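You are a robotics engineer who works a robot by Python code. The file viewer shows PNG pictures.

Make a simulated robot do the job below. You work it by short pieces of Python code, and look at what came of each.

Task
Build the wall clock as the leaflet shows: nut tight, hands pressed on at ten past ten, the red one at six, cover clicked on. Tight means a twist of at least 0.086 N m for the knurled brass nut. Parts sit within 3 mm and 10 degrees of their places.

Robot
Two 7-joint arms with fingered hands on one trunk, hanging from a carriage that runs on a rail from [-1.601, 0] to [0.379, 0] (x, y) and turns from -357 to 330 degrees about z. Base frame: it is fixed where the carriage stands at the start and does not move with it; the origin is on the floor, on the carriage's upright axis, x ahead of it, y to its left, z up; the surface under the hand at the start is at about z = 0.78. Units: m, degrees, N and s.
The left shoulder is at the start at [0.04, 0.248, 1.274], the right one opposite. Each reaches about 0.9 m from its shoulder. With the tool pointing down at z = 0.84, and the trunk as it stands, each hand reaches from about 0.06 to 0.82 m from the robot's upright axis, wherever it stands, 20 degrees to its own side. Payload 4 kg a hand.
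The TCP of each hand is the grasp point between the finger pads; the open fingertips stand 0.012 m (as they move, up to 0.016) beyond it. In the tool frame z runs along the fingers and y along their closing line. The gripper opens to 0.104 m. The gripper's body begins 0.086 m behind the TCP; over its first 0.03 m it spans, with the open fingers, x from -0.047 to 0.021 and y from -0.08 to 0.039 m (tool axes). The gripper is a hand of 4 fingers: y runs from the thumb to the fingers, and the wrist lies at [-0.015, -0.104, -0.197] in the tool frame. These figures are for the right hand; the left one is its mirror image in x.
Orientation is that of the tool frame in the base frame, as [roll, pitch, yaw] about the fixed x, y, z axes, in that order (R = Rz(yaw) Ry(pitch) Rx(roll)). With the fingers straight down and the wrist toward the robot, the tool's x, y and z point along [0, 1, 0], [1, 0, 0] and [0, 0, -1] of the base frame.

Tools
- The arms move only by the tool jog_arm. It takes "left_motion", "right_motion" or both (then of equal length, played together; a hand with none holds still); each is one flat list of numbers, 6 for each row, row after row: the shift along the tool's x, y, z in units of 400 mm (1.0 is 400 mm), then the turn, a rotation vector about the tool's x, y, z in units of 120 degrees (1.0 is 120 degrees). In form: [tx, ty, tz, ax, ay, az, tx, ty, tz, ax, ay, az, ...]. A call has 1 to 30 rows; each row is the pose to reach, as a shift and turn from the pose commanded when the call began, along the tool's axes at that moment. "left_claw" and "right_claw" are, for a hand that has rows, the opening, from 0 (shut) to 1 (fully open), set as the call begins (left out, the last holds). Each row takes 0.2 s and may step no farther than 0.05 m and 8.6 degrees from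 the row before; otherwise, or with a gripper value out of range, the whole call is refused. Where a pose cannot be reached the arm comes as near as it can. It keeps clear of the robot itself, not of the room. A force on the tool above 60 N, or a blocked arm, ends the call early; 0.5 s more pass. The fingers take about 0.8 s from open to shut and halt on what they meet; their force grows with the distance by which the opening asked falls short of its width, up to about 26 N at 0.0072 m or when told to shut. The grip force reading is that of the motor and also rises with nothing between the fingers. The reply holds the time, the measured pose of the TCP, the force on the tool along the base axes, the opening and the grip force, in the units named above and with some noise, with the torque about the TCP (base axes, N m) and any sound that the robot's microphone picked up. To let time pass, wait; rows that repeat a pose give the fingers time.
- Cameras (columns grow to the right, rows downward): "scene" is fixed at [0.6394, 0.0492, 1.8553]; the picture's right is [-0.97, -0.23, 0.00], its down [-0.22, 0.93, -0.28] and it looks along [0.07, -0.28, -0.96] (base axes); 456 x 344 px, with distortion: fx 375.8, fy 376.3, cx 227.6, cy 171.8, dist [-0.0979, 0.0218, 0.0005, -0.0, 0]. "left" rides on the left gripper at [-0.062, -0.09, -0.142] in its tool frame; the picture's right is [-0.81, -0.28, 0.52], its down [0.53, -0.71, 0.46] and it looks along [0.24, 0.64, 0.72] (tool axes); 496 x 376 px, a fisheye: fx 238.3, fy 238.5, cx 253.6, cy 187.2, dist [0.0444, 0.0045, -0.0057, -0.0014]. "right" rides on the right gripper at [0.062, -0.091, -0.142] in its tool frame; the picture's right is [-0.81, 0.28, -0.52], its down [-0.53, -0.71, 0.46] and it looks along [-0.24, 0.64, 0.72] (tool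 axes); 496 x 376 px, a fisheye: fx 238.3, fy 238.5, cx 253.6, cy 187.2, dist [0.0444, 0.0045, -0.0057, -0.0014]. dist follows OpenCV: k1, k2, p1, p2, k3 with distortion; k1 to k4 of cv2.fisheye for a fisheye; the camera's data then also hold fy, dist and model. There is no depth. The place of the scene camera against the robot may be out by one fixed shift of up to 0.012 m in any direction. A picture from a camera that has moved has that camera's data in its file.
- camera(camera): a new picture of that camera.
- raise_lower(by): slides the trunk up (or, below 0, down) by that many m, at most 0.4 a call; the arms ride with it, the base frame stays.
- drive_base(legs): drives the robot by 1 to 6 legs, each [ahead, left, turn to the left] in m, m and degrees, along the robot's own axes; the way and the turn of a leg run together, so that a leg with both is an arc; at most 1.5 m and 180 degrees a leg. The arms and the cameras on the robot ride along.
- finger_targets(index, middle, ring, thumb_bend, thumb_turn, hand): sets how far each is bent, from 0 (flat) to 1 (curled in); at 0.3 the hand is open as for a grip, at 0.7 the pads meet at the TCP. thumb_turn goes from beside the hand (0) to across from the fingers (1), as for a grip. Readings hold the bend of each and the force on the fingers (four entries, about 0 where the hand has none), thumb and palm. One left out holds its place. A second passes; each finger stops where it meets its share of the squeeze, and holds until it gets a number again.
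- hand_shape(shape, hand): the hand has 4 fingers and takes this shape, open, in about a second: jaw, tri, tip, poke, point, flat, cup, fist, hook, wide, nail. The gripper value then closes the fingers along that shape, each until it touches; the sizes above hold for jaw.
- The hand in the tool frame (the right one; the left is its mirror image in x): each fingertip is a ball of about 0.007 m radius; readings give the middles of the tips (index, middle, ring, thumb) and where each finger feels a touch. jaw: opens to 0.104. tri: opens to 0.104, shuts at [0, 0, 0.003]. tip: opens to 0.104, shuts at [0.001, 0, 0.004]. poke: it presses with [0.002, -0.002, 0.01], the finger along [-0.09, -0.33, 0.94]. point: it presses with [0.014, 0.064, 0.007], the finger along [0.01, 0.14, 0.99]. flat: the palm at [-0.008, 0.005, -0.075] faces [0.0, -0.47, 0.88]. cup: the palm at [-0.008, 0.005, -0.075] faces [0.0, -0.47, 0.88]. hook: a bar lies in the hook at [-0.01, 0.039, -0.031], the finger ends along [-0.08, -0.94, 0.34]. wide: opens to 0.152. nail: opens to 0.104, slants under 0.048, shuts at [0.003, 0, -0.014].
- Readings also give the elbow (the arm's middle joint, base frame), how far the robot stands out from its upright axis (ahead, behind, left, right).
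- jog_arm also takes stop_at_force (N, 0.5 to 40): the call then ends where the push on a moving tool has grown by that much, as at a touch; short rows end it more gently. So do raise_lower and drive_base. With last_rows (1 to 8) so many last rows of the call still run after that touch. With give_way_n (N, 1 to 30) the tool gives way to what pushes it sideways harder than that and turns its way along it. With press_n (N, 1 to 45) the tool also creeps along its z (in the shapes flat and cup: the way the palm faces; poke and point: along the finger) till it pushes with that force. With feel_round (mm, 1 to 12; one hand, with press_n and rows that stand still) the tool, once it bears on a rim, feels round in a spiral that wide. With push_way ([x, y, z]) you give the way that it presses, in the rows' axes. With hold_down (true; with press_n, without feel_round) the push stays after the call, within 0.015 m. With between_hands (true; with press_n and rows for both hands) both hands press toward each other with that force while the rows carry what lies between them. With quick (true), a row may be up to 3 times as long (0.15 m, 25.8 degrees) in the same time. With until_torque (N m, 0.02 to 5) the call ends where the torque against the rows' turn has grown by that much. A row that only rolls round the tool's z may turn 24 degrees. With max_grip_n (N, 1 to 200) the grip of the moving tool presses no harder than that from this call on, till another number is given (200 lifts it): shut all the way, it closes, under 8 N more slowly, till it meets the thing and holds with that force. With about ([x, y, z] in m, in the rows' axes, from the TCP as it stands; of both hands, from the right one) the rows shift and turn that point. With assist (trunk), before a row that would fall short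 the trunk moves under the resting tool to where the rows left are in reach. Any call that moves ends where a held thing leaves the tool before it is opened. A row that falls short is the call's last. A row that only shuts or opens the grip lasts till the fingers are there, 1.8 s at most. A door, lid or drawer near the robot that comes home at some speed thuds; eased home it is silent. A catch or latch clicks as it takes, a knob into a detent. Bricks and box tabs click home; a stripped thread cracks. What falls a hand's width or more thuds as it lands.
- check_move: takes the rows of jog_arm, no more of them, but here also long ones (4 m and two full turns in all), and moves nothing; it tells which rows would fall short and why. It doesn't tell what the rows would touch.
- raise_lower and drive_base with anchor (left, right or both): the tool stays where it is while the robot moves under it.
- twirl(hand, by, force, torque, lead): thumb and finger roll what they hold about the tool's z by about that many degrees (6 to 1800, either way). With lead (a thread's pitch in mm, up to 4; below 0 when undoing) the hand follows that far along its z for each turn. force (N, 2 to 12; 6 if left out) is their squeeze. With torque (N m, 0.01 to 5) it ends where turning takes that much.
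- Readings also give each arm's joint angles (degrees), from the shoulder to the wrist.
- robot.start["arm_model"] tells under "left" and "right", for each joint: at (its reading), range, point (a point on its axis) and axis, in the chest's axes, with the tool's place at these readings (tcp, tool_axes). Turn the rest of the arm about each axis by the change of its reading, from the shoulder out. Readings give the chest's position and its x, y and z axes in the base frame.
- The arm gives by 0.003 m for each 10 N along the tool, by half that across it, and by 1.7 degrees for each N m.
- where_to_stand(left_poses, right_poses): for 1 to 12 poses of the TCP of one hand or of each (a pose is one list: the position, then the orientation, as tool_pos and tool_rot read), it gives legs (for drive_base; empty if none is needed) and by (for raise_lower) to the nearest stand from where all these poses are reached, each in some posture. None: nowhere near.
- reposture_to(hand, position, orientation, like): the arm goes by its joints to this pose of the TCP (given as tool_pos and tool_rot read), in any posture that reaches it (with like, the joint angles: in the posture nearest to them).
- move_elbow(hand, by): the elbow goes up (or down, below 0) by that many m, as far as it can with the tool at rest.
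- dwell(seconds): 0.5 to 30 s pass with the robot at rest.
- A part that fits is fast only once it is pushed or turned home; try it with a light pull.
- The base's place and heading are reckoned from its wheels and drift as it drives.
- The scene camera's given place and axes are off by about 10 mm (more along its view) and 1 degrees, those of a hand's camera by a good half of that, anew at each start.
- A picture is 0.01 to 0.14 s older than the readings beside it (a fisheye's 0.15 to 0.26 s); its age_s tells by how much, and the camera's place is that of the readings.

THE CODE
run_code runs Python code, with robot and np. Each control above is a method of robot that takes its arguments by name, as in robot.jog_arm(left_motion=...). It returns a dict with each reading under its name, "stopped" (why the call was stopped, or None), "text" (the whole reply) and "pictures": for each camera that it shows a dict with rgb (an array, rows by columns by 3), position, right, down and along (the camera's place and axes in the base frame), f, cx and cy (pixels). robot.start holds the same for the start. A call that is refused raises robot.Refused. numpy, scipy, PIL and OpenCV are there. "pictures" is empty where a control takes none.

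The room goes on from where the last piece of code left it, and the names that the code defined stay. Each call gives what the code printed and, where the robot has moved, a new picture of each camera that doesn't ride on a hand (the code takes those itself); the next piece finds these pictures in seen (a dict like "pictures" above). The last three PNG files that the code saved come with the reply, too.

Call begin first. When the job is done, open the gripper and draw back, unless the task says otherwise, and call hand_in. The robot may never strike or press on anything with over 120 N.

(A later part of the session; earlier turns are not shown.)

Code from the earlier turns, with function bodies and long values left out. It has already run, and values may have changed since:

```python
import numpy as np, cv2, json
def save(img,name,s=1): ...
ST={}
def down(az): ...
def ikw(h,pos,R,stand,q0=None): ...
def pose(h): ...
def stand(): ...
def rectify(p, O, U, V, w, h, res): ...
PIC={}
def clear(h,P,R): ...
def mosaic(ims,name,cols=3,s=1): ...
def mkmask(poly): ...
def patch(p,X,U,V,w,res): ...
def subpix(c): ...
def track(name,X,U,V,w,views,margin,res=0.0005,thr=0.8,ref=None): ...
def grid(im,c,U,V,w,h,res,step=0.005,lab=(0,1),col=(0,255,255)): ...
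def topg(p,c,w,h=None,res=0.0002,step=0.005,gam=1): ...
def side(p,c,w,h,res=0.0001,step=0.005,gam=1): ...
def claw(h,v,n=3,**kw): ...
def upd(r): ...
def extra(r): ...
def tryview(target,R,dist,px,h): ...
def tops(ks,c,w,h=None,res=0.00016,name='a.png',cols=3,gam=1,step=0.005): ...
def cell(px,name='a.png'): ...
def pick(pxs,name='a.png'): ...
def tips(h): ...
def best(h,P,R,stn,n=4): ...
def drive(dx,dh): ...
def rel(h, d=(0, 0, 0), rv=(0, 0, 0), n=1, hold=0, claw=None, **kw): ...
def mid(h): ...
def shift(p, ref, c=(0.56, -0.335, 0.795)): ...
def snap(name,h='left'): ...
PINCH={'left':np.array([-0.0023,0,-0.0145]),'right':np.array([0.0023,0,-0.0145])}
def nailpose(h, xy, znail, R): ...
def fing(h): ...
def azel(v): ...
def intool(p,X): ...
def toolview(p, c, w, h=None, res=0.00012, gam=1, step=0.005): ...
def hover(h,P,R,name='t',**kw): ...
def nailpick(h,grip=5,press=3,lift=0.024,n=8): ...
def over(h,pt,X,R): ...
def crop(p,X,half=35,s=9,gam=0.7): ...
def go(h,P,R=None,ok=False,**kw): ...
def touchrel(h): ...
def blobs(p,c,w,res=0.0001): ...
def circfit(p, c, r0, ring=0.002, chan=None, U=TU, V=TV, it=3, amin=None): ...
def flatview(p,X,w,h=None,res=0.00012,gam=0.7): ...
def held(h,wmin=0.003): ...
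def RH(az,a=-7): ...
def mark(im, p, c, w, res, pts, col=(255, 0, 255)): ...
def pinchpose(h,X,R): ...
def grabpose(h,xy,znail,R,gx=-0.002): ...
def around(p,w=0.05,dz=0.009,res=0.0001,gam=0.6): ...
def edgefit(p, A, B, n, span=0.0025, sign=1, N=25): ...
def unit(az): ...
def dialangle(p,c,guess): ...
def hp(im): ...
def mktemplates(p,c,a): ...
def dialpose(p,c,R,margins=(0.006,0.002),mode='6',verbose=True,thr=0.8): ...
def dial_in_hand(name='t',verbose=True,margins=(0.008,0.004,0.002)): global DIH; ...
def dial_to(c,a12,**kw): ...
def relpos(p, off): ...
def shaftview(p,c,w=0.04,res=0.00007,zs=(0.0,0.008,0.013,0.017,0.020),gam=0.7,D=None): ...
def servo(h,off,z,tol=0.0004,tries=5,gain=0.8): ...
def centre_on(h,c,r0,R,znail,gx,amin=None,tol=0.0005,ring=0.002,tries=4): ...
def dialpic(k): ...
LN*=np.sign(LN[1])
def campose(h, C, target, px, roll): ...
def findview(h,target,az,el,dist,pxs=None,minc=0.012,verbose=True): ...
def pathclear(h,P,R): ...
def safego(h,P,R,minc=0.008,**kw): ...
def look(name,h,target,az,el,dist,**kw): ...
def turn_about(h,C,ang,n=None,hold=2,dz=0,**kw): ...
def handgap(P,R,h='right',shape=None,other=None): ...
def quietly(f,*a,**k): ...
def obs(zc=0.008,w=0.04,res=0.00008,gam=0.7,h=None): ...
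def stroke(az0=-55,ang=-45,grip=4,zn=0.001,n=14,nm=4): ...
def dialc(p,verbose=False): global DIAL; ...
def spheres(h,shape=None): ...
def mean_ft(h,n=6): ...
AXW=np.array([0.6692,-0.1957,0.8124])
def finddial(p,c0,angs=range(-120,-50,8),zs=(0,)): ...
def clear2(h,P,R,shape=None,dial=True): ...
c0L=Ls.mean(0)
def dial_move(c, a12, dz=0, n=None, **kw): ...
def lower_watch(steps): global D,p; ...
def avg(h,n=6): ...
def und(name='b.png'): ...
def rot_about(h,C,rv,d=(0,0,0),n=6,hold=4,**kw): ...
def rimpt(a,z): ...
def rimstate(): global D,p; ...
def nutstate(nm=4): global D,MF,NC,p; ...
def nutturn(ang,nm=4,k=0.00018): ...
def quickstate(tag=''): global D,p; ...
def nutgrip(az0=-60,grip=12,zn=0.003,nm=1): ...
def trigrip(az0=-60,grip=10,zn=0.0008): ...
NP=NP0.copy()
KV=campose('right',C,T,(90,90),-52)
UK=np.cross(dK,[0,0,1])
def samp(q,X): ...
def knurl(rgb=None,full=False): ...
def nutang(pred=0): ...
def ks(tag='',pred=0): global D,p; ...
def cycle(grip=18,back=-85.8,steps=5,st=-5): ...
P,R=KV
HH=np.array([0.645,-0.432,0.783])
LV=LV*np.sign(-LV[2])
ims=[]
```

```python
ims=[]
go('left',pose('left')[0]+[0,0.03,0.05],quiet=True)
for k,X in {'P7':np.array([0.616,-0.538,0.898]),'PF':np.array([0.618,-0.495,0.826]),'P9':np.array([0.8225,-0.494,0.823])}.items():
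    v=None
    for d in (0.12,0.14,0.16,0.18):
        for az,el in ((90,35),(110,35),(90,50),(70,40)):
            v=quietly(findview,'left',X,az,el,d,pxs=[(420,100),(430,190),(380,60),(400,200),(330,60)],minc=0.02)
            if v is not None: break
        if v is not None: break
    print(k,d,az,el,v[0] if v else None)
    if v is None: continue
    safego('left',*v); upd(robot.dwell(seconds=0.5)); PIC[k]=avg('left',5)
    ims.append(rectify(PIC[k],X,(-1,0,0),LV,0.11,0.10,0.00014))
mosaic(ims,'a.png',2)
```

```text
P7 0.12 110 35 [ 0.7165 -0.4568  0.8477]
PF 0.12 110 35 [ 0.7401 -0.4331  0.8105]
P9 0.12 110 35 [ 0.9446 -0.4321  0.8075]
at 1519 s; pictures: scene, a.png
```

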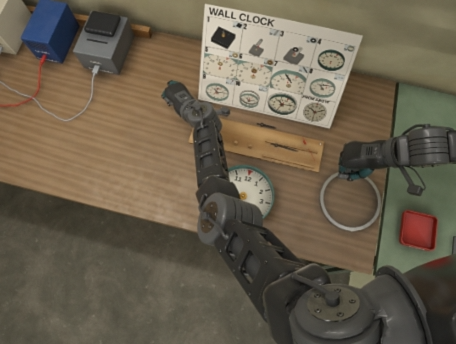

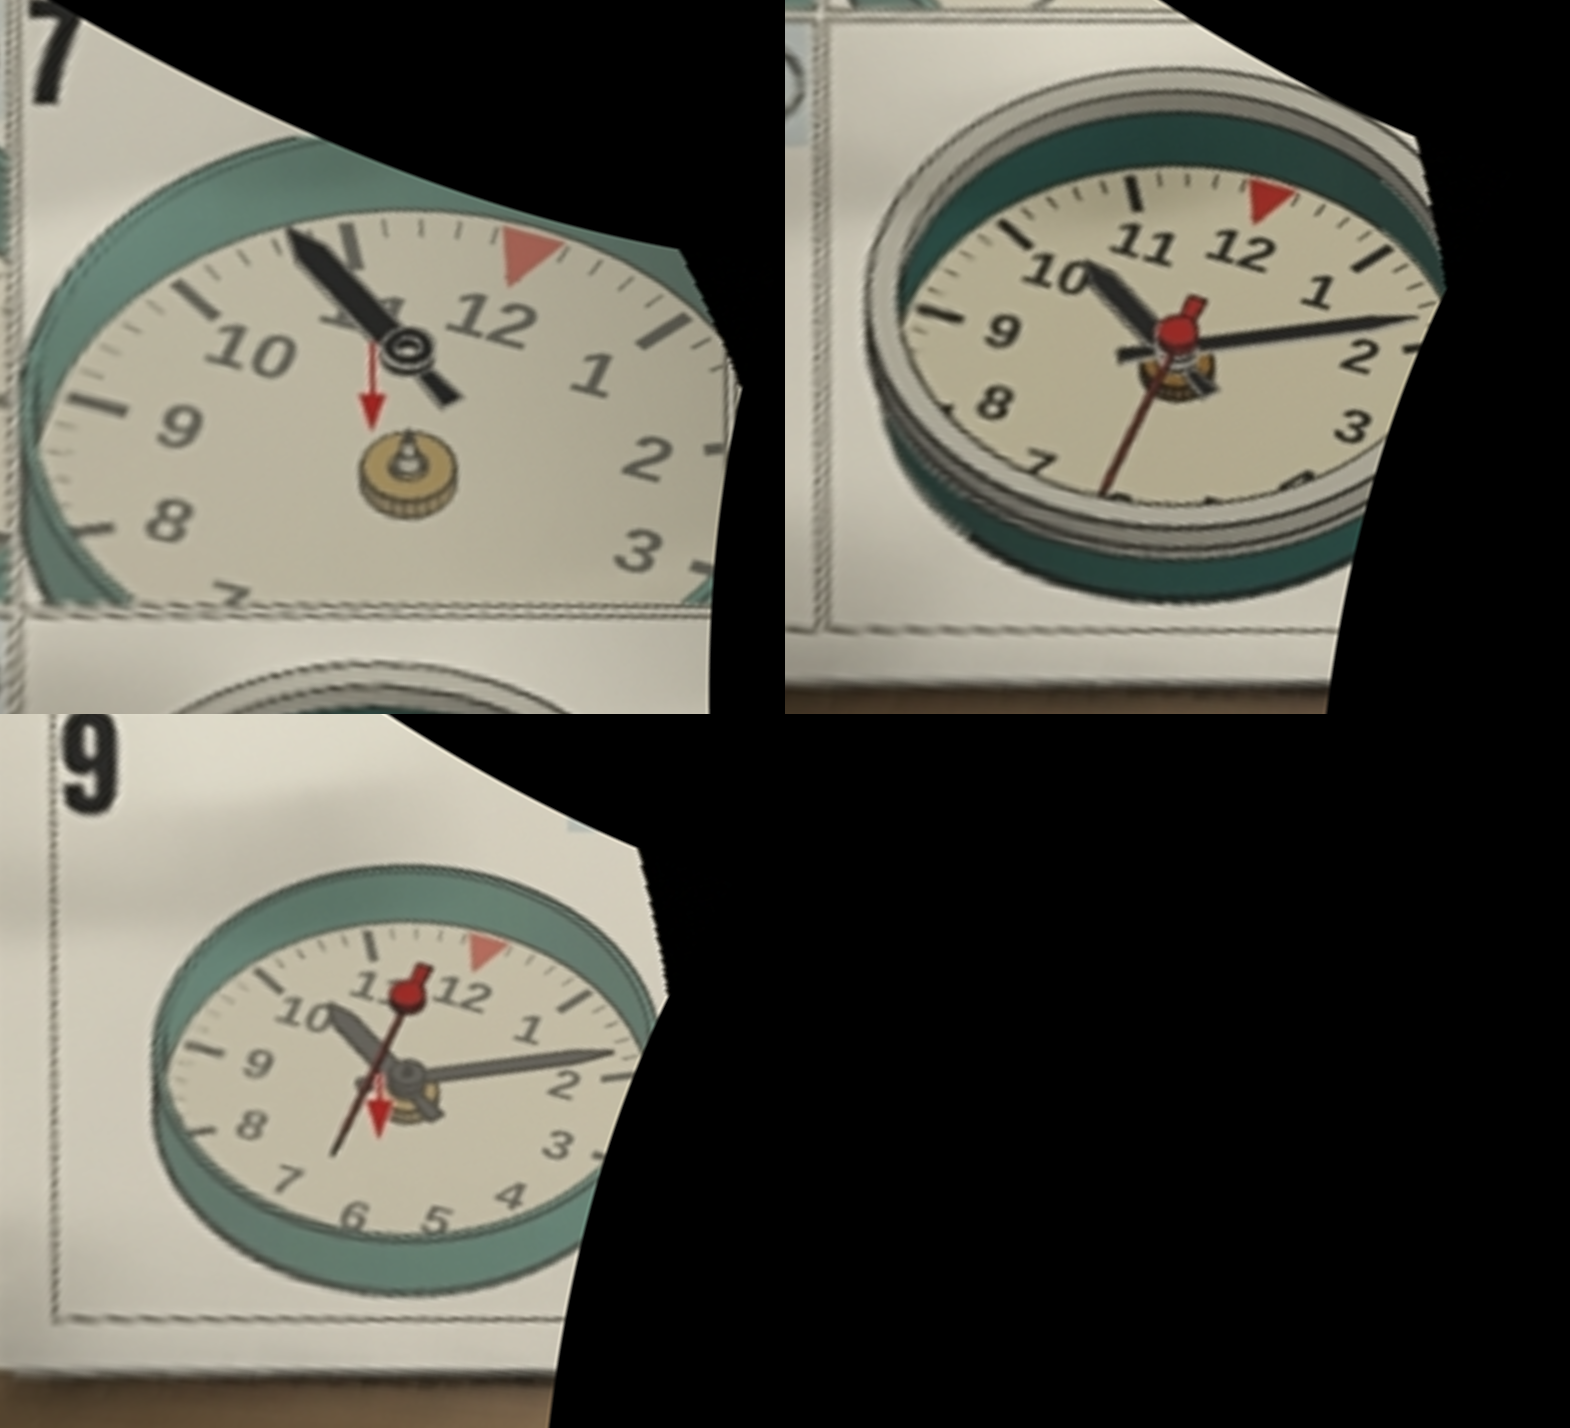

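```python
go('left',pose('left')[0]+[-0.02,0.05,0.08],quiet=True)
go('left',(0.70,-0.33,0.92),down(-50),quiet=True); print(ST['left_joint angles'],stand())
print([j['range'] for j in robot.start['arm_model']['left']['joints']] if 'joints' in robot.start['arm_model']['left'] else robot.start['arm_model']['left'])
for name,X in (('hour',np.array([0.664,-0.436,0.774])),('shaft',np.array([0.669,-0.1957,0.815]))):
  for stn in (stand(),(0.37,-62.5,1.375)):
    q=ST['left_joint angles']; print(name,stn)
    for az in list(range(-40,-200,-20)):
        q,e,m,el=ikw('left',X,down(az),stn,q); print('  ',az,np.round(q),round(e,4),round(m),el.round(2))
q=ST['left_joint angles']
for az in (-30,-15,0,15,30,60):
    q,e,m,el=ikw('left',np.array([0.664,-0.436,0.774]),down(az),stand(),q); print('  ',az,np.round(q),round(e,4),round(m),el.round(2),clear2('left',np.array([0.664,-0.436,0.774]),down(az)))
```

```text
[9.1, 37.6, -34.5, 111.2, 6.2, -72.4, 55.5] (0.2671, -62.5, 1.3742)
{'at': [35.48, -4.44, -32.66, 114.11, -5.03, -115.17, 30.51], 'range': [[-66.0, 170.0], [-23.0, 147.0], [-147.0, 147.0], [2.0, 144.0], [-164.0, 164.0], [-115.0, 115.0], [-172.0, 172.0]], 'point': [[0.04, 0.1765, 0.0], [0.04, 0.2483, 0.0], [0.0963, 0.2407, -0.079], [0.2481, 0.2066, -0.2473], [0.314, 0.146, -0.1726], [0.4017, 0.0362, 0.0207], [0.4348, 0.0362, -0.0232]], 'axis': [[0.0, -1.0, 0.0], [0.8143, 0.0, 0.5804], [-0.5787, 0.0774, 0.8119], [-0.4772, -0.8394, -0.2602], [-0.3672, 0.4595, -0.8087], [-0.4054, -0.8616, -0.3055], [-0.6016, -0.0002, 0.7988]], 'slides': [False, False, False, False, False, False, False], 'tcp': [0.5061, 0.0212, -0.1766], 'tool_axes': [[-0.0002, 1.0, 0.0], [1.0, 0.0002, -0.0003], [-0.0003, 0.0, -1.0]]}
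hour (0.2671, -62.5, 1.3742)
   -40 [ 23.  13. -46.  66. -10. -59.  71.] 0.0 36 [ 0.62 -0.02  1.09]
   -60 [ 24.  20. -51.  69.   2. -47.  54.] 0.0 43 [ 0.65 -0.01  1.1 ]
   -80 [ 29.  26. -57.  68.  22. -35.  30.] 0.0 49 [ 0.68 -0.01  1.12]
   -100 [ 36.  28. -67.  63.  55. -28.  -7.] 0.0 51 [ 0.71 -0.03  1.14]
   -120 [ 37.  25. -61.  53.  82. -37. -53.] 0.0 48 [ 0.7  -0.04  1.14]
   -140 [ 40.  16. -51.  38.  86. -53. -85.] 0.0 36 [ 0.67 -0.08  1.14]
   -160 [  51.    3.  -47.    7.   87.  -66. -115.] 0.012 5 [ 0.62 -0.16  1.19]
   -180 [  53.    2.  -55.    7.   87.  -76. -127.] 0.0384 5 [ 0.62 -0.17  1.19]
hour (0.37, -62.5, 1.375)
   -40 [ 21.   7. -52.  68. -16. -66.  79.] 0.0 30 [ 0.68 -0.03  1.08]
   -60 [ 22.  14. -57.  73.  -7. -55.  64.] 0.0 37 [ 0.72 -0.02  1.08]
   -80 [ 26.  20. -61.  74.   8. -43.  44.] 0.0 43 [ 0.75 -0.02  1.1 ]
   -100 [ 32.  24. -68.  71.  32. -33.  16.] 0.0 47 [ 0.78 -0.03  1.12]
   -120 [ 38.  24. -73.  65.  66. -30. -26.] 0.0 47 [ 0.79 -0.05  1.14]
   -140 [ 37.  18. -64.  55.  82. -44. -65.] 0.0 41 [ 0.77 -0.07  1.13]
   -160 [ 41.  10. -58.  39.  85. -59. -92.] 0.0 33 [ 0.74 -0.11  1.14]
   -180 [  52.   -7.  -56.    4.   86.  -71. -123.] 0.0078 2 [ 0.67 -0.18  1.19]
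shaft (0.2671, -62.5, 1.3742)
   -40 [-14.  43. -35. 114. -13. -64.  79.] 0.0 30 [0.68 0.21 1.13]
   -60 [ -9.  54. -42. 114.  -6. -49.  71.] 0.0 30 [0.72 0.2  1.17]
   -80 [ -1.  62. -51. 112.   3. -34.  56.] 0.0 32 [0.76 0.19 1.2 ]
   -100 [ 13.  67. -65. 108.  25. -20.  28.] 0.0 36 [0.78 0.17 1.23]
   -120 [ 31.  68. -83. 103.  76. -16. -31.] 0.0 41 [0.8  0.14 1.25]
   -140 [ 23.  64. -68.  97.  98. -33. -71.] 0.0 47 [0.79 0.14 1.22]
   -160 [ 19.  58. -57.  92.  97. -53. -89.] 0.0 52 [0.77 0.13 1.19]
   -180 [  23.   52.  -56.   86.   94.  -68. -104.] 0.0 47 [0.77 0.1  1.18]
shaft (0.37, -62.5, 1.375)
   -40 [-16.  32. -43. 116. -26. -72.  81.] 0.0 28 [0.72 0.2  1.1 ]
   -60 [-11.  44. -49. 117. -18. -60.  72.] 0.0 27 [0.78 0.2  1.13]
   -80 [ -4.  53. -55. 117.  -9. -46.  60.] 0.0 27 [0.82 0.19 1.16]
   -100 [  5.  58. -63. 116.   6. -33.  40.] 0.0 28 [0.86 0.17 1.18]
   -120 [ 19.  61. -74. 112.  33. -24.   6.] 0.0 32 [0.88 0.14 1.21]
   -140 [ 28.  60. -80. 108.  70. -26. -40.] 0.0 36 [0.89 0.12 1.21]
   -160 [ 25.  56. -72. 102.  86. -42. -71.] 0.0 42 [0.88 0.11 1.19]
   -180 [ 25.  50. -68.  97.  87. -59. -89.] 0.0 47 [0.86 0.09 1.17]
   -30 [ 24.  10. -44.  63. -14. -64.  80.] 0.0 33 [ 0.61 -0.04  1.09] (0.0, 0.098, 0.007)
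   -15 [ 27.   5. -45.  56. -16. -72.  93.] 0.0 28 [ 0.59 -0.06  1.09] (0.0, 0.105, 0.015)
   0 [ 31.   0. -44.  47. -15. -78. 105.] 0.0 23 [ 0.58 -0.1   1.11] (0.0, 0.108, 0.02)
   15 [ 38.  -5. -44.  33. -11. -81. 117.] 0.0 18 [ 0.56 -0.14  1.14] (0.0, 0.108, 0.001)
   30 [ 51. -16. -41.   2.  -7. -75. 130.] 0.0107 0 [ 0.52 -0.2   1.2 ] (0.0, 0.106, -0.013)
   60 [ 53. -15. -30.   2.  -5. -87. 149.] 0.049 0 [ 0.54 -0.2   1.21] (0.0, 0.099, -0.022)
at 1523 s; pictures: scene
```

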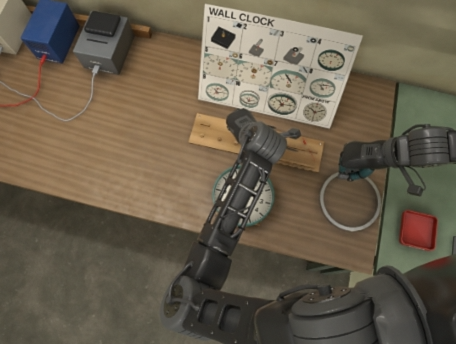

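```python
print(PINCH)
hub=np.array([0.664,-0.436,0.781]); R=RH(0)
def npose(xy,zn,R): return np.array([xy[0],xy[1],zn])-R@NP
P=npose(hub,0.797,R); print(clear2('left',npose(hub,0.781,R),R))
go('left',P+[0,0.03,0.06],R,quiet=True,claw=0.125); go('left',P,R,quiet=True,step=0.012,stop_at_force=3); upd(robot.dwell(seconds=0.5)); fing('left')
PIC['H4']=p=avg('left',3)
mosaic([topg(p,hub,0.09,0.06,0.00012,gam=0.6),crop(p,hub,half=45,s=7,gam=0.6)[:500]],'a.png',2) if False else None
save(topg(p,hub,0.1,0.06,0.0001,gam=0.6),'a.png'); save(p['rgb'],'b.png',2); print(p['tool'][0]+p['tool'][1]@NP)
```

```text
{'left': array([-0.0023,  0.    , -0.0145]), 'right': array([ 0.0023,  0.    , -0.0145])}
(-0.001, 0.095, 0.025)
   left w 0.0131 gf 0.1 ff [0.0, 0.0, 0.0, 0.1, 0.0, 0.0] tips [[-0.0033, 0.0141, -0.013], [-0.0019, -0.0136, -0.0148]] touch None F [-0.06, 0.16, 0.13] pos [0.6649, -0.434, 0.7885]
[ 0.6645 -0.4368  0.7972]
at 1528 s; pictures: scene, a.png, b.png
```

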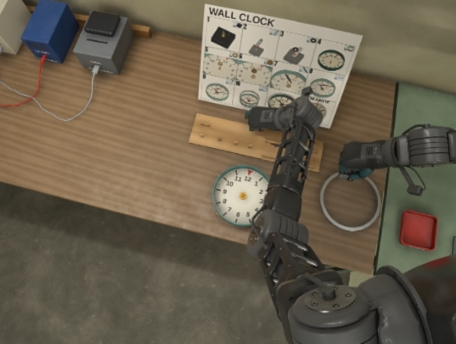

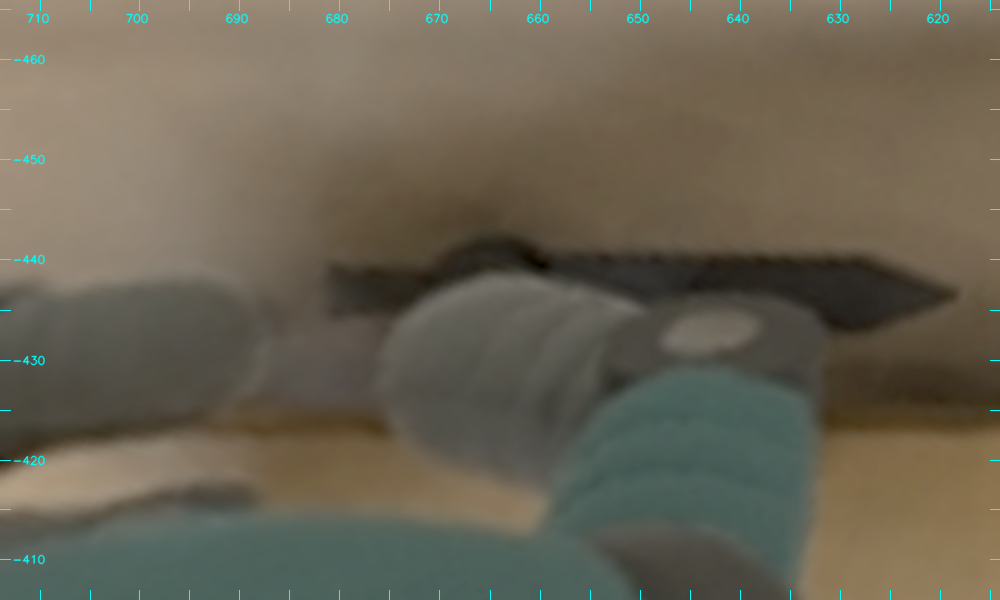

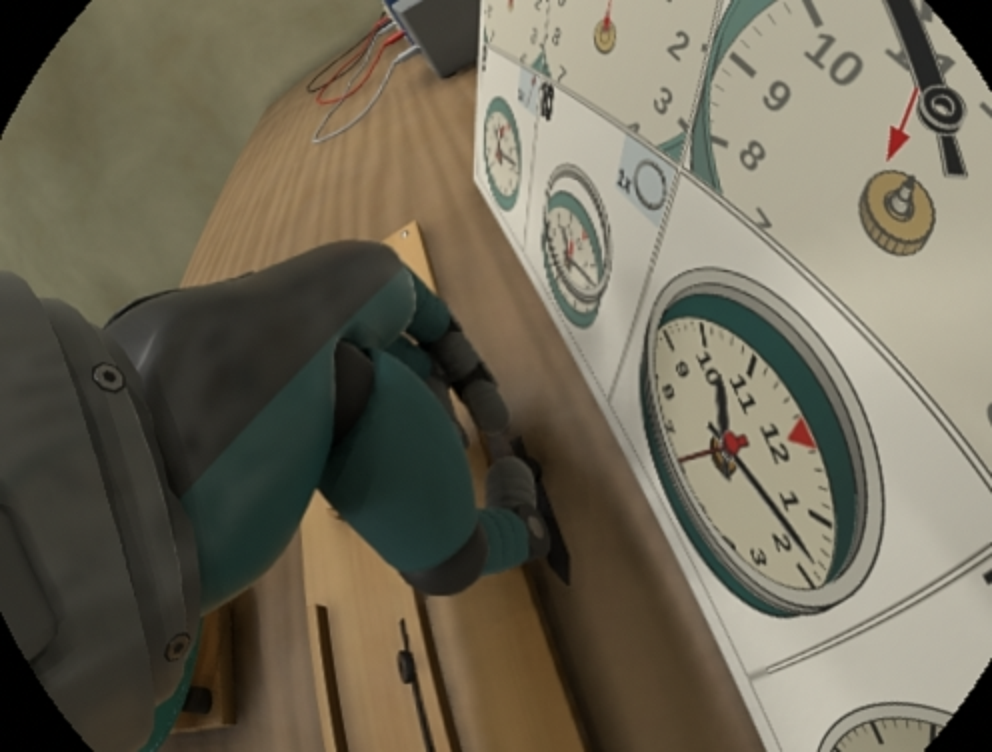

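```python
r=rel('left',(-0.0008,0,-0.0125),n=6,hold=3,stop_at_force=2.5); print(r['stopped']); fing('left')
PIC['H5']=p=avg('left',3); print(p['tool'][0]+p['tool'][1]@NP)
a=topg(p,hub,0.1,0.05,0.0001,gam=0.6)
r=upd(robot.jog_arm(left_motion=[0.]*6*6,press_n=2.5)); fing('left')
PIC['H6']=p=avg('left',3); print(p['tool'][0]+p['tool'][1]@NP)
mosaic([a,topg(p,hub,0.1,0.05,0.0001,gam=0.6)],'a.png',1)
```

```text
None
   left w 0.0131 gf 0.1 ff [0.0, 0.0, 0.1, 0.0, 0.0, 0.0] tips [[-0.0033, 0.0141, -0.013], [-0.0019, -0.0136, -0.0148]] touch None F [-0.06, -0.3, 0.02] pos [0.6655, -0.4351, 0.7774]
[ 0.6648 -0.4369  0.7853]
   left w 0.0135 gf 0.0 ff [1.3, 0.0, 0.0, 0.2, 0.9, 0.1] tips [[-0.0026, 0.0139, -0.0143], [-0.0019, -0.0136, -0.0148]] touch [[-0.0025, 0.0142, -0.0068], None, None, [0.0027, -0.0091, -0.0069]] F [-0.11, 0.58, 1.13] pos [0.665, -0.4339, 0.775]
[ 0.665  -0.4358  0.7819]
at 1532 s; pictures: scene, a.png
```

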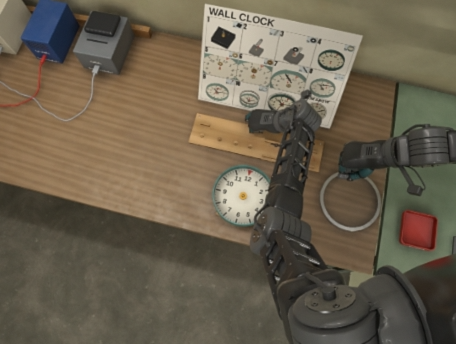

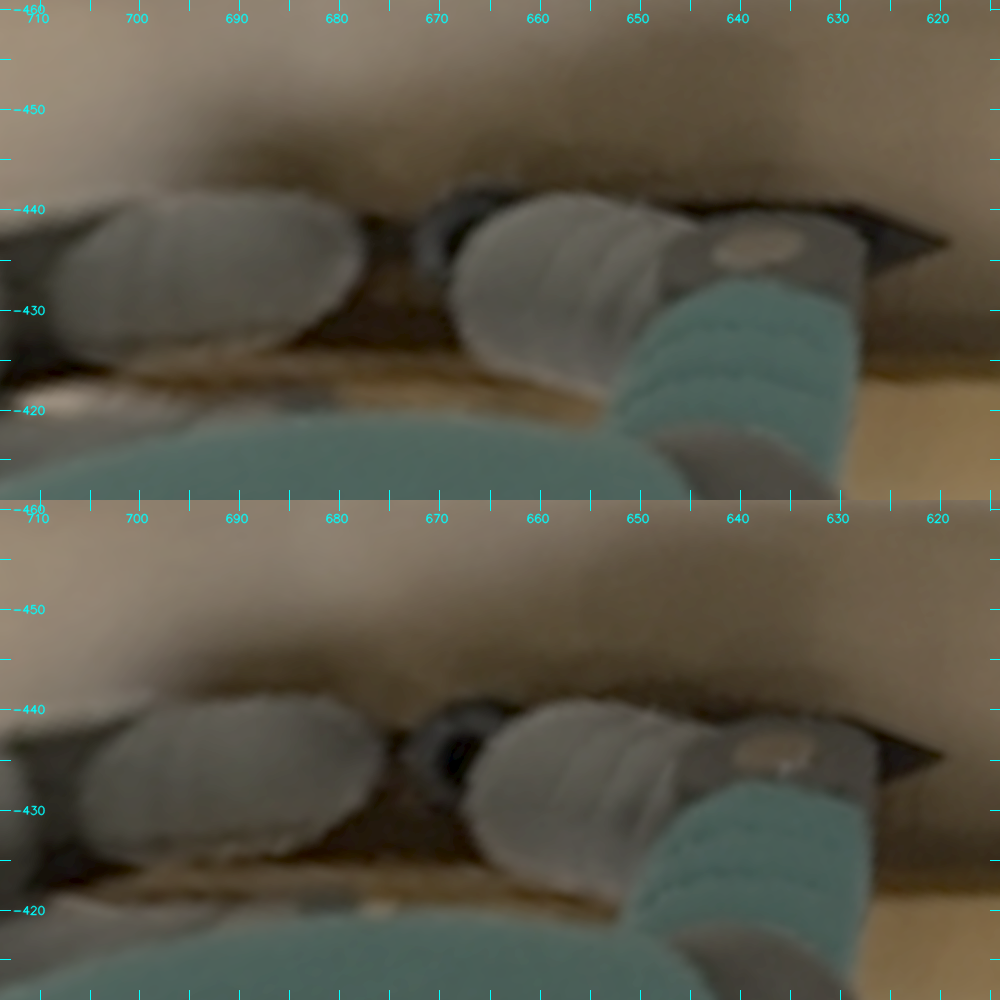

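```python
p=nailpick('left',grip=4,press=2.5,lift=0.016)
mosaic([around(PIC['shut'],w=0.1,res=0.00014),around(p,w=0.1,res=0.00014)],'a.png',2); save(p['rgb'],'b.png',2)
```

```text
left w 0.0128 gf 0.2 ff [2.2, 0.0, 0.0, 0.0, 0.5, 0.1] tips [[-0.0026, 0.0139, -0.0143], [-0.0019, -0.0136, -0.0148]] touch [[-0.002, 0.0147, -0.0066], None, None, [0.0006, -0.0075, -0.0071]] F [0.1, 0.29, 2.55] pos [0.6653, -0.4341, 0.7751]
   left w 0.0069 gf 4.6 ff [4.0, 0.0, 0.0, 0.0, 4.1, 0.0] tips [[-0.0044, 0.0087, -0.0131], [-0.0017, -0.0126, -0.015]] touch [[-0.0027, 0.0045, -0.0083], None, None, [-0.0032, -0.0071, -0.0093]] F [-0.01, 0.15, 2.34] pos [0.6649, -0.4342, 0.7748]
   left w 0.0064 gf 3.8 ff [2.7, 0.0, 0.0, 0.1, 2.8, 0.0] tips [[-0.0044, 0.0087, -0.0131], [-0.0028, -0.0132, -0.0151]] touch [[-0.0033, 0.0051, -0.0083], None, None, [-0.0033, -0.0068, -0.0098]] F [-0.19, 0.27, 0.37] pos [0.6654, -0.4349, 0.7888]
at 1536 s; pictures: scene, a.png, b.png
```

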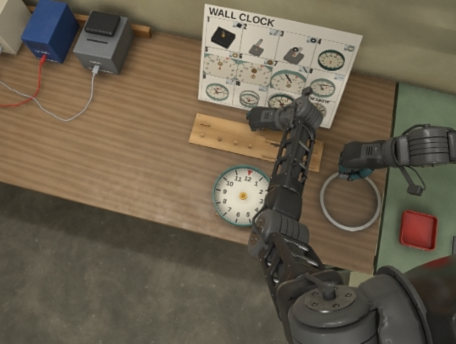

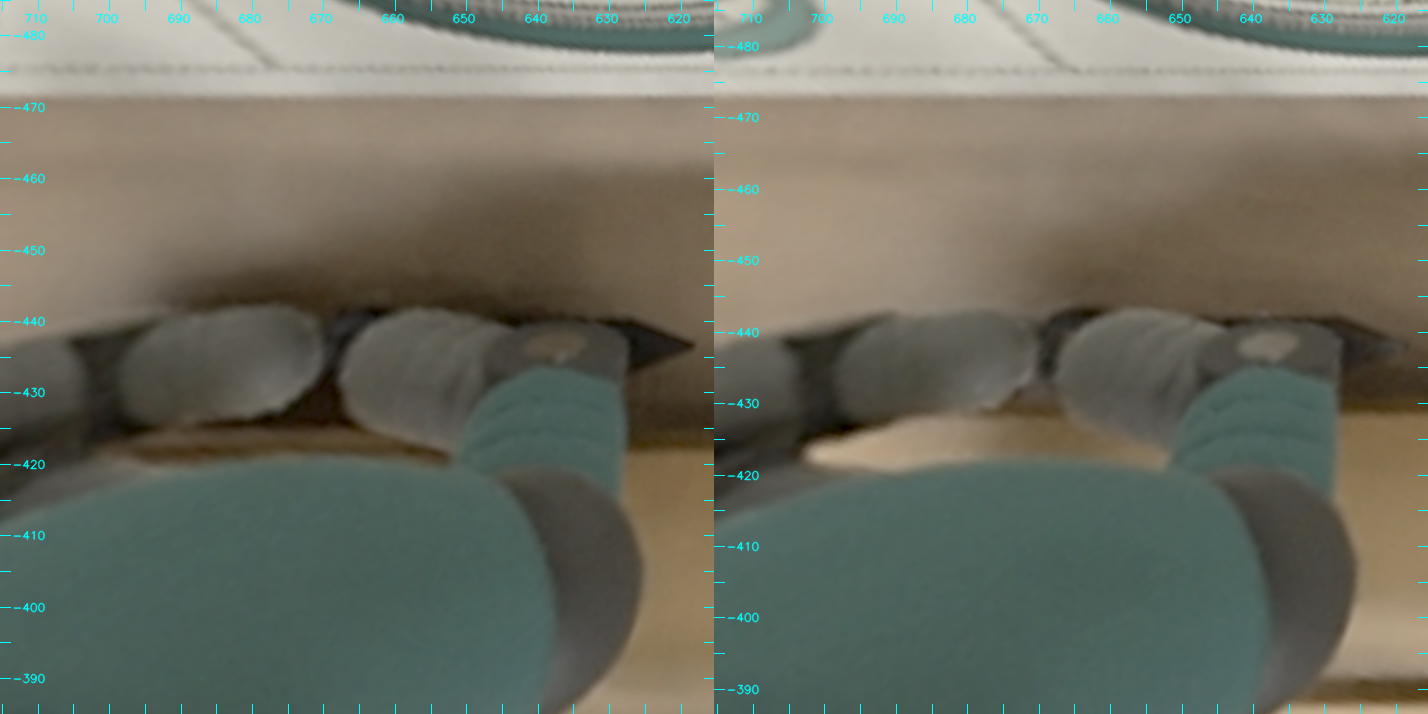

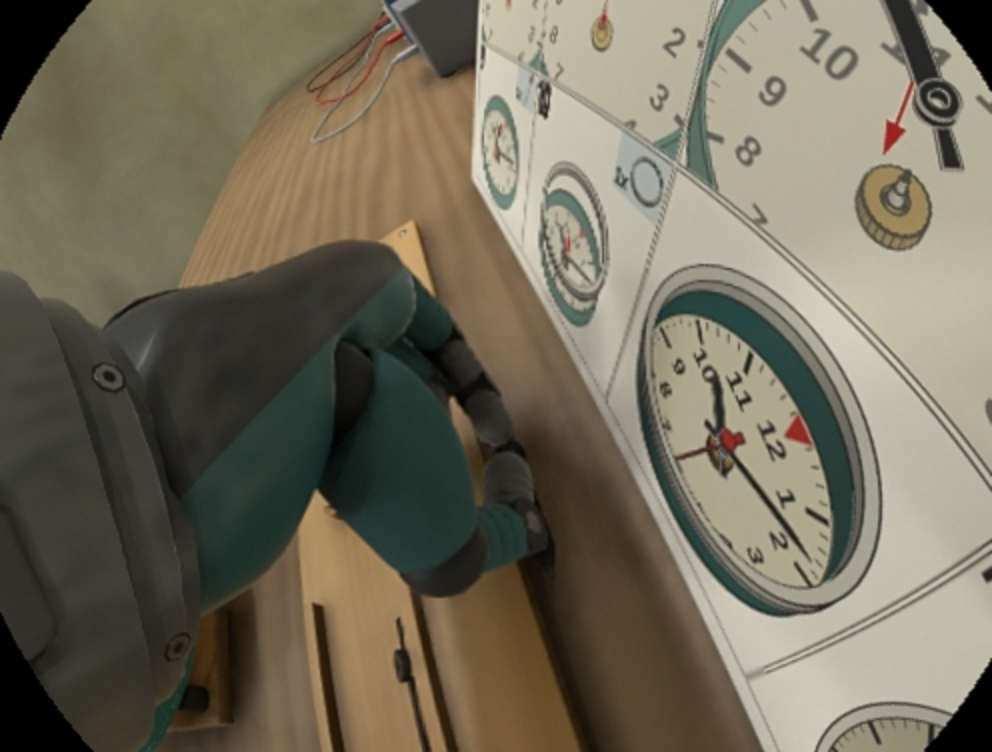

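```python
P,R=pose('left'); go('left',P+[0,0.01,0.03],R,step=0.007,quiet=True); held('left')
go('left',(0.69,-0.385,0.835),RH(-10),step=0.007,astep=2,quiet=True); held('left'); fing('left')
X=np.array([0.669,-0.1957,0.815])
for stn in (stand(),(0.37,-62.5,1.375),(0.37,-75,1.375),(0.37,-62.5,1.33)):
    q=ST['left_joint angles']; print(stn)
    for az in [-40,-80,-100,-120,-140,-160,-180,-200,-216.6]:
        q,e,m,el=ikw('left',X,RH(az),stn,q)
        if az<=-100: print('  ',az,np.round(q),round(e,4),round(m),el.round(2))
print(clear2('left',npose(X,0.822,RH(-216.6)),RH(-216.6)))
```

```text
left w 0.0064 gf 3.7 ff [2.7, 0.0, 0.0, 0.0, 2.9, 0.0] tips [[-0.0044, 0.0087, -0.0131], [-0.0028, -0.0132, -0.0151]] touch [[-0.0027, 0.0056, -0.0083], None, None, [-0.0035, -0.0074, -0.0095]] F [-0.4, -0.8, -0.4] pos [0.6905, -0.3847, 0.8368]
(0.2666, -62.5, 1.3752)
   -100 [ 24.  68. -76. 104.  47. -14.  14.] 0.0 40 [0.79 0.15 1.24]
   -120 [ 28.  66. -76.  99.  97. -23. -49.] 0.0 45 [0.8  0.14 1.24]
   -140 [ 19.  60. -60.  92. 100. -44. -71.] 0.0 52 [0.78 0.13 1.21]
   -160 [ 20.  53. -54.  87.  96. -62. -86.] 0.0 53 [0.76 0.11 1.18]
   -180 [ 27.  49. -60.  82.  93. -74. -99.] 0.0 41 [0.76 0.08 1.17]
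   -200 [  37.   46.  -71.   79.   92.  -81. -112.] 0.0 34 [0.77 0.04 1.18]
   -216.6 [  44.   43.  -82.   78.   91.  -85. -122.] 0.0 30 [0.77 0.01 1.19]
(0.37, -62.5, 1.375)
   -100 [ 10.  61. -66. 113.  17. -26.  37.] 0.0 31 [0.87 0.16 1.2 ]
   -120 [ 26.  62. -80. 109.  54. -21.  -6.] 0.0 35 [0.89 0.13 1.21]
   -140 [ 27.  58. -77. 104.  84. -33. -49.] 0.0 40 [0.88 0.11 1.2 ]
   -160 [ 25.  53. -68.  98.  88. -51. -70.] 0.0 46 [0.87 0.1  1.18]
   -180 [ 27.  47. -68.  93.  88. -66. -85.] 0.0 49 [0.86 0.07 1.16]
   -200 [ 35.  42. -75.  89.  88. -76. -98.] 0.0 39 [0.85 0.03 1.17]
   -216.6 [  42.   38.  -83.   87.   87.  -81. -108.] 0.0 34 [ 0.85 -0.    1.17]
(0.37, -75, 1.375)
   -100 [ -5.  70. -60. 118. -11. -25.  71.] 0.0 26 [0.91 0.1  1.24]
   -120 [ 16.  73. -78. 115.  19. -13.  34.] 0.0 29 [0.92 0.06 1.26]
   -140 [  72.   64. -139.  110.   61.    0.   -6.] 0.0 8 [ 0.93 -0.04  1.3 ]
   -160 [  70.   62. -133.  106.  -52.   16.   94.] 0.0 14 [ 0.93 -0.05  1.3 ]
   -180 [ 39.  63. -91. 102. -78.  44.  95.] 0.0 42 [ 0.91 -0.01  1.24]
   -200 [ 35.  58. -82.  99. -85.  61.  85.] 0.0 45 [ 0.9  -0.02  1.21]
   -216.6 [ 37.  53. -84.  97. -89.  71.  76.] 0.0 44 [ 0.89 -0.04  1.2 ]
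(0.37, -62.5, 1.33)
   -100 [  8.  65. -62. 121.  21. -31.  35.] 0.0 23 [0.88 0.18 1.17]
   -120 [ 22.  66. -73. 117.  55. -27.  -6.] 0.0 27 [0.89 0.15 1.19]
   -140 [ 26.  62. -71. 111.  81. -37. -43.] 0.0 33 [0.89 0.13 1.18]
   -160 [ 26.  57. -66. 106.  88. -54. -65.] 0.0 38 [0.88 0.11 1.15]
   -180 [ 30.  51. -67. 101.  89. -68. -80.] 0.0 43 [0.87 0.08 1.14]
   -200 [ 38.  46. -75.  97.  90. -77. -93.] 0.0 38 [0.87 0.04 1.14]
   -216.6 [  46.   42.  -85.   95.   91.  -83. -103.] 0.0 32 [0.87 0.   1.15]
(0.04, 0.022, 0.213)
at 1540 s; pictures: scene
```

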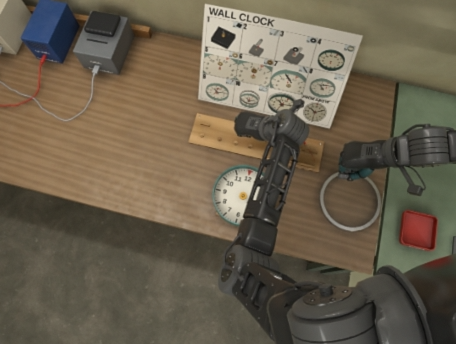

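```python
way=[((0.70,-0.365,0.825),-60),((0.70,-0.365,0.825),-100),((0.70,-0.355,0.83),-135),((0.69,-0.32,0.86),-165),((0.675,-0.24,0.865),-195),((0.669,-0.198,0.855),-216.6)]
q=ST['left_joint angles']
for X,az in way:
    q,e,m,el=ikw('left',np.array(X),RH(az),stand(),q); print(az,np.round(q),round(e,4),round(m),clear2('left',np.array(X),RH(az)))
for X,az in way:
    go('left',X,RH(az),step=0.007,astep=2,quiet=True); held('left'); print(az,ST['left_joint angles'],ST['left_grip_width'],ST['left_finger forces'][0])
upd(robot.dwell(seconds=0.5)); fing('left')
p=avg('left',3); PIC['H7']=p; save(p['rgb'],'a.png',2); D=dialc(p,True)
```

```text
-60 [ 15.  37. -44.  91.  14. -46.  52.] 0.0 53 (0.051, 0.032, 0.083)
-100 [ 33.  46. -65.  80.  72. -31. -14.] 0.0 64 (0.051, 0.033, 0.077)
-135 [ 34.  37. -54.  66.  92. -57. -67.] 0.0 58 (0.056, 0.047, 0.094)
-165 [ 39.  38. -57.  67.  94. -76. -88.] 0.0 39 (0.086, 0.043, 0.144)
-195 [  43.   45.  -71.   79.   97.  -84. -105.] 0.0 31 (0.091, 0.038, 0.224)
-216.6 [  48.   47.  -83.   84.   94.  -86. -118.] 0.0 29 (0.081, 0.041, 0.232)
-60 [15.6, 37.7, -45.4, 90.6, 13.7, -45.9, 52.9] 0.0064 2.8
-100 [34.7, 45.0, -65.9, 79.2, 72.0, -31.0, -13.6] 0.0055 3.0
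-135 [38.2, 39.0, -61.5, 65.8, 97.7, -53.6, -67.9] 0.0062 3.7
-165 [43.2, 39.3, -64.8, 66.8, 99.8, -72.7, -88.8] 0.0062 2.9
-195 [42.6, 45.0, -70.4, 79.1, 96.2, -83.8, -104.9] 0.0062 2.9
-216.6 [42.6, 45.9, -75.0, 84.4, 89.7, -89.9, -117.7] 0.0057 3.1
   left w 0.0057 gf 3.8 ff [3.2, 0.1, 0.1, 0.1, 3.0, 0.0] tips [[-0.0045, 0.0088, -0.0127], [-0.0015, -0.0128, -0.0145]] touch [[-0.0034, 0.004, -0.0069], None, None, [-0.0029, -0.0075, -0.0088]] F [-0.46, 0.44, -0.3] pos [0.6692, -0.1988, 0.8551]
dial n 15 rms 0.13 c [ 0.6689 -0.1944  0.812 ] az12 -91.6 normal tilt(deg) [0. 0.]
at 1564 s; pictures: scene, a.png
```

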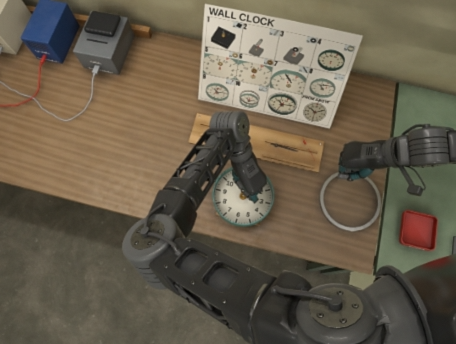

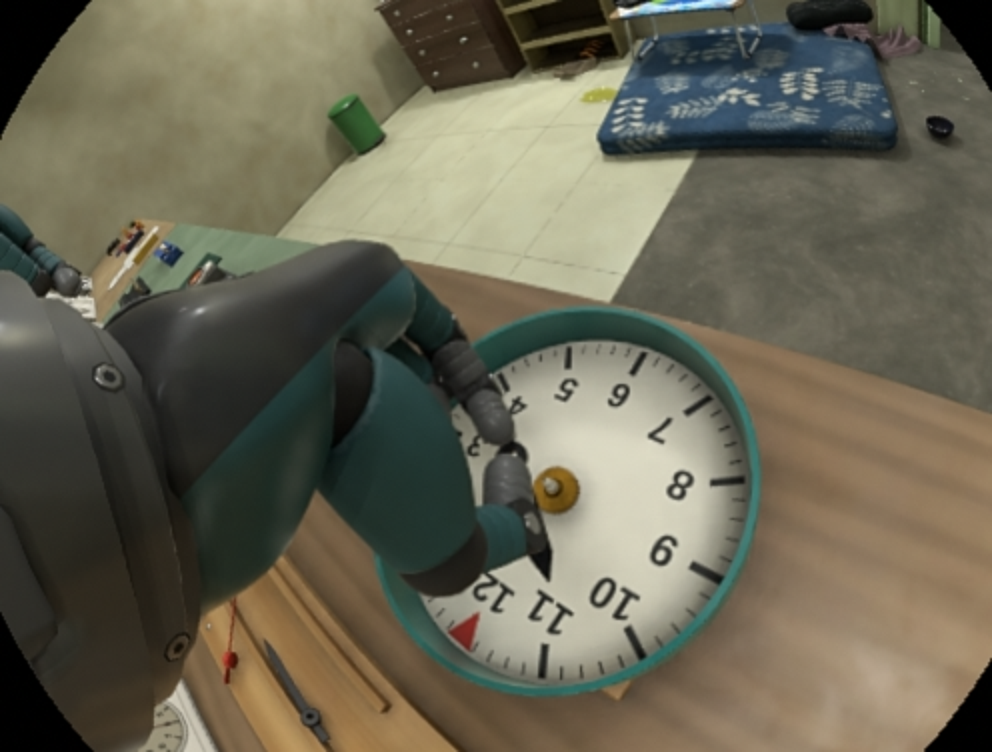

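```python
def sideviews(T,others,azs,els,dists,minc=0.014,ming=0.02,pxs=[(60,190),(90,90),(150,50),(120,150),(100,280)]):
    cand=[]
    for az in azs:
      for el in els:
        for dist in dists:
          C=T+dist*(np.cos(np.radians(el))*unit(az)+[0,0,np.sin(np.radians(el))])
          for px in pxs:
            for roll in range(-105,1,15):
                P,R=campose('right',C,T,px,roll); c=clear2('right',P,R)
                if min(c)<minc or c[0]<0.03: continue
                g=min(handgap(P,R,other=o) for o in others)
                if g<ming: continue
                q,e,m,elb=ikw('right',P,R,stand(),ST['right_joint angles'])
                if e<0.002 and m>10: cand.append(((az,el,dist,px,roll),P,R,c,g,m,q))
    return cand
T2=AXW+[0,0,0.014]
oth=[(npose(AXW,z,RH(-216.6)),RH(-216.6)) for z in (0.822,0.86)]
cs=sideviews(T2,oth,(185,200,212),(13,),(0.135,0.15))
for o in cs: print(o[0],o[1].round(3),o[3],o[4],round(o[5]),np.round(o[6]))
```

```text
(185, 13, 0.135, (60, 190), -45) [ 0.675 -0.325  0.858] (0.035, 0.018, 0.146) 0.034 10 [ 11. -13. -43.  43.   4.  36.  -1.]
(185, 13, 0.15, (60, 190), -45) [ 0.661 -0.326  0.861] (0.039, 0.023, 0.146) 0.038 13 [  8. -10. -42.  49.   0.  33.   1.]
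(185, 13, 0.15, (150, 50), -45) [ 0.65  -0.335  0.837] (0.046, 0.027, 0.143) 0.021 22 [ 19.  -1. -70.  64. -72. -25.  65.]
(200, 13, 0.135, (90, 90), -45) [ 0.7   -0.334  0.845] (0.047, 0.023, 0.138) 0.02 12 [ 18. -11. -49.  46. -11.  18.  -2.]
(200, 13, 0.15, (60, 190), -45) [ 0.695 -0.324  0.861] (0.039, 0.023, 0.12) 0.031 13 [ 26. -10. -65.  31.  12.  41.  13.]
(200, 13, 0.15, (90, 90), -45) [ 0.686 -0.339  0.849] (0.05, 0.037, 0.136) 0.03 15 [ 16.  -8. -49.  51. -14.  17.   2.]
(212, 13, 0.15, (90, 90), -45) [ 0.716 -0.332  0.849] (0.05, 0.038, 0.121) 0.024 13 [ 33. -10. -74.  34.   7.  27.   6.]
at 1564 s; pictures: none, as the robot has not moved
```

```python
C=T2+0.15*(np.cos(np.radians(14))*unit(186)+[0,0,np.sin(np.radians(14))])
SV=campose('right',C,T2,(115,70),-50); P,R=SV
print(P,clear2('right',P,R),[handgap(P,R,other=o) for o in oth],handgap(P,R),ikw('right',P,R,stand(),[17.6,-3.6,-67.6,63,-75,-27,68])[0].round())
P1=P+[-0.08,-0.02,0.04]; print(pathclear('right',P1,R),[handgap(P1+(P-P1)*t,R) for t in (0,.3,.6,1)])
go('right',P1,R,quiet=True); go('right',P,R,quiet=True,step=0.01,stop_at_force=4); upd(robot.dwell(seconds=0.6)); print(ST['right_mean force'],ST['right_joint angles'])
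q=avg('right',4); PIC['sv']=q; held('left')
mosaic([cv2.resize(q['rgb'],None,fx=2,fy=2),],'a.png',1)
save(side(q,AXW+[0,0,0.03],0.1,0.07,res=0.0001,gam=0.7),'b.png')
```

```text
[ 0.6554 -0.3354  0.8571] (0.061, 0.038, 0.15) [0.022, 0.029] 0.029 [ 23.   2. -77.  64. -84. -29.  85.]
[0.101 0.102 0.153] [0.087, 0.071, 0.052, 0.029]
[-0.16, -0.22, -0.19] [13.0, -2.2, -60.7, 63.9, -101.7, -20.0, 86.7]
at 1571 s; pictures: scene, a.png, b.png
```

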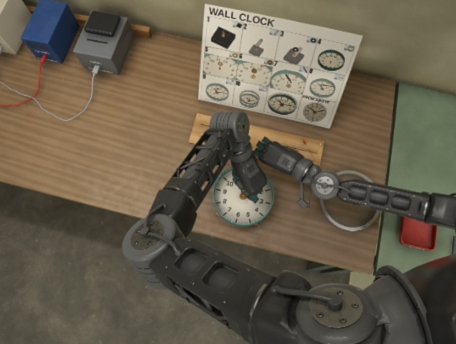

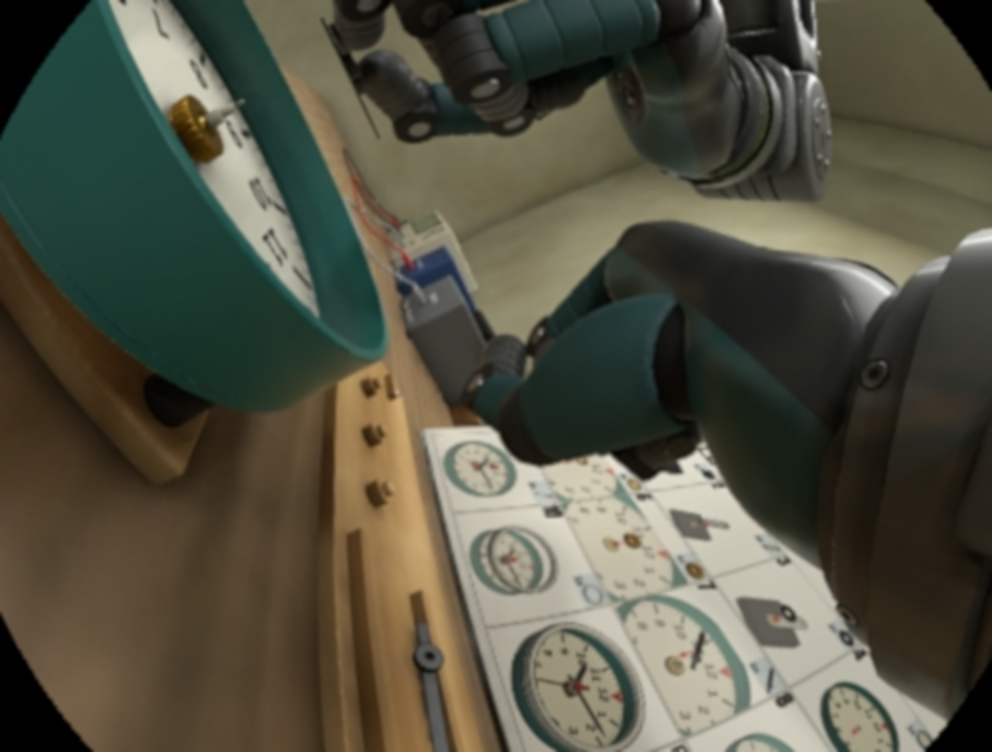

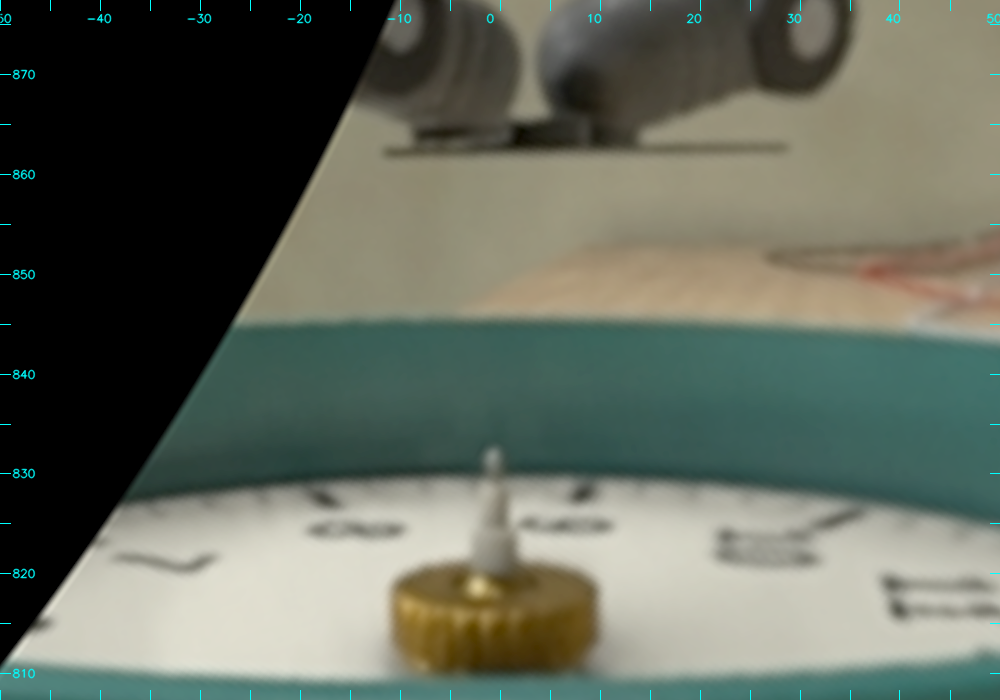

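```python
p=avg('left',5); PIC['H8']=p; P,R=p['tool']; npt=P+R@NP; print(npt)
a=topg(p,npt+[0,0,0.0025],0.03,0.03,res=0.00004,gam=0.55,step=0.002)
b=topg(p,npt+0.04*unit(-36.6)+[0,0,-0.0003],0.03,0.03,res=0.00004,gam=0.55,step=0.002)
mosaic([a,b],'a.png',2)
save(side(PIC['sv'],AXW+[0,0,0.052]+0.008*UK,0.05,0.016,res=0.00004,gam=0.5,step=0.002),'b.png')
```

```text
[ 0.6705 -0.1978  0.8632]
at 1571 s; pictures: a.png, b.png
```

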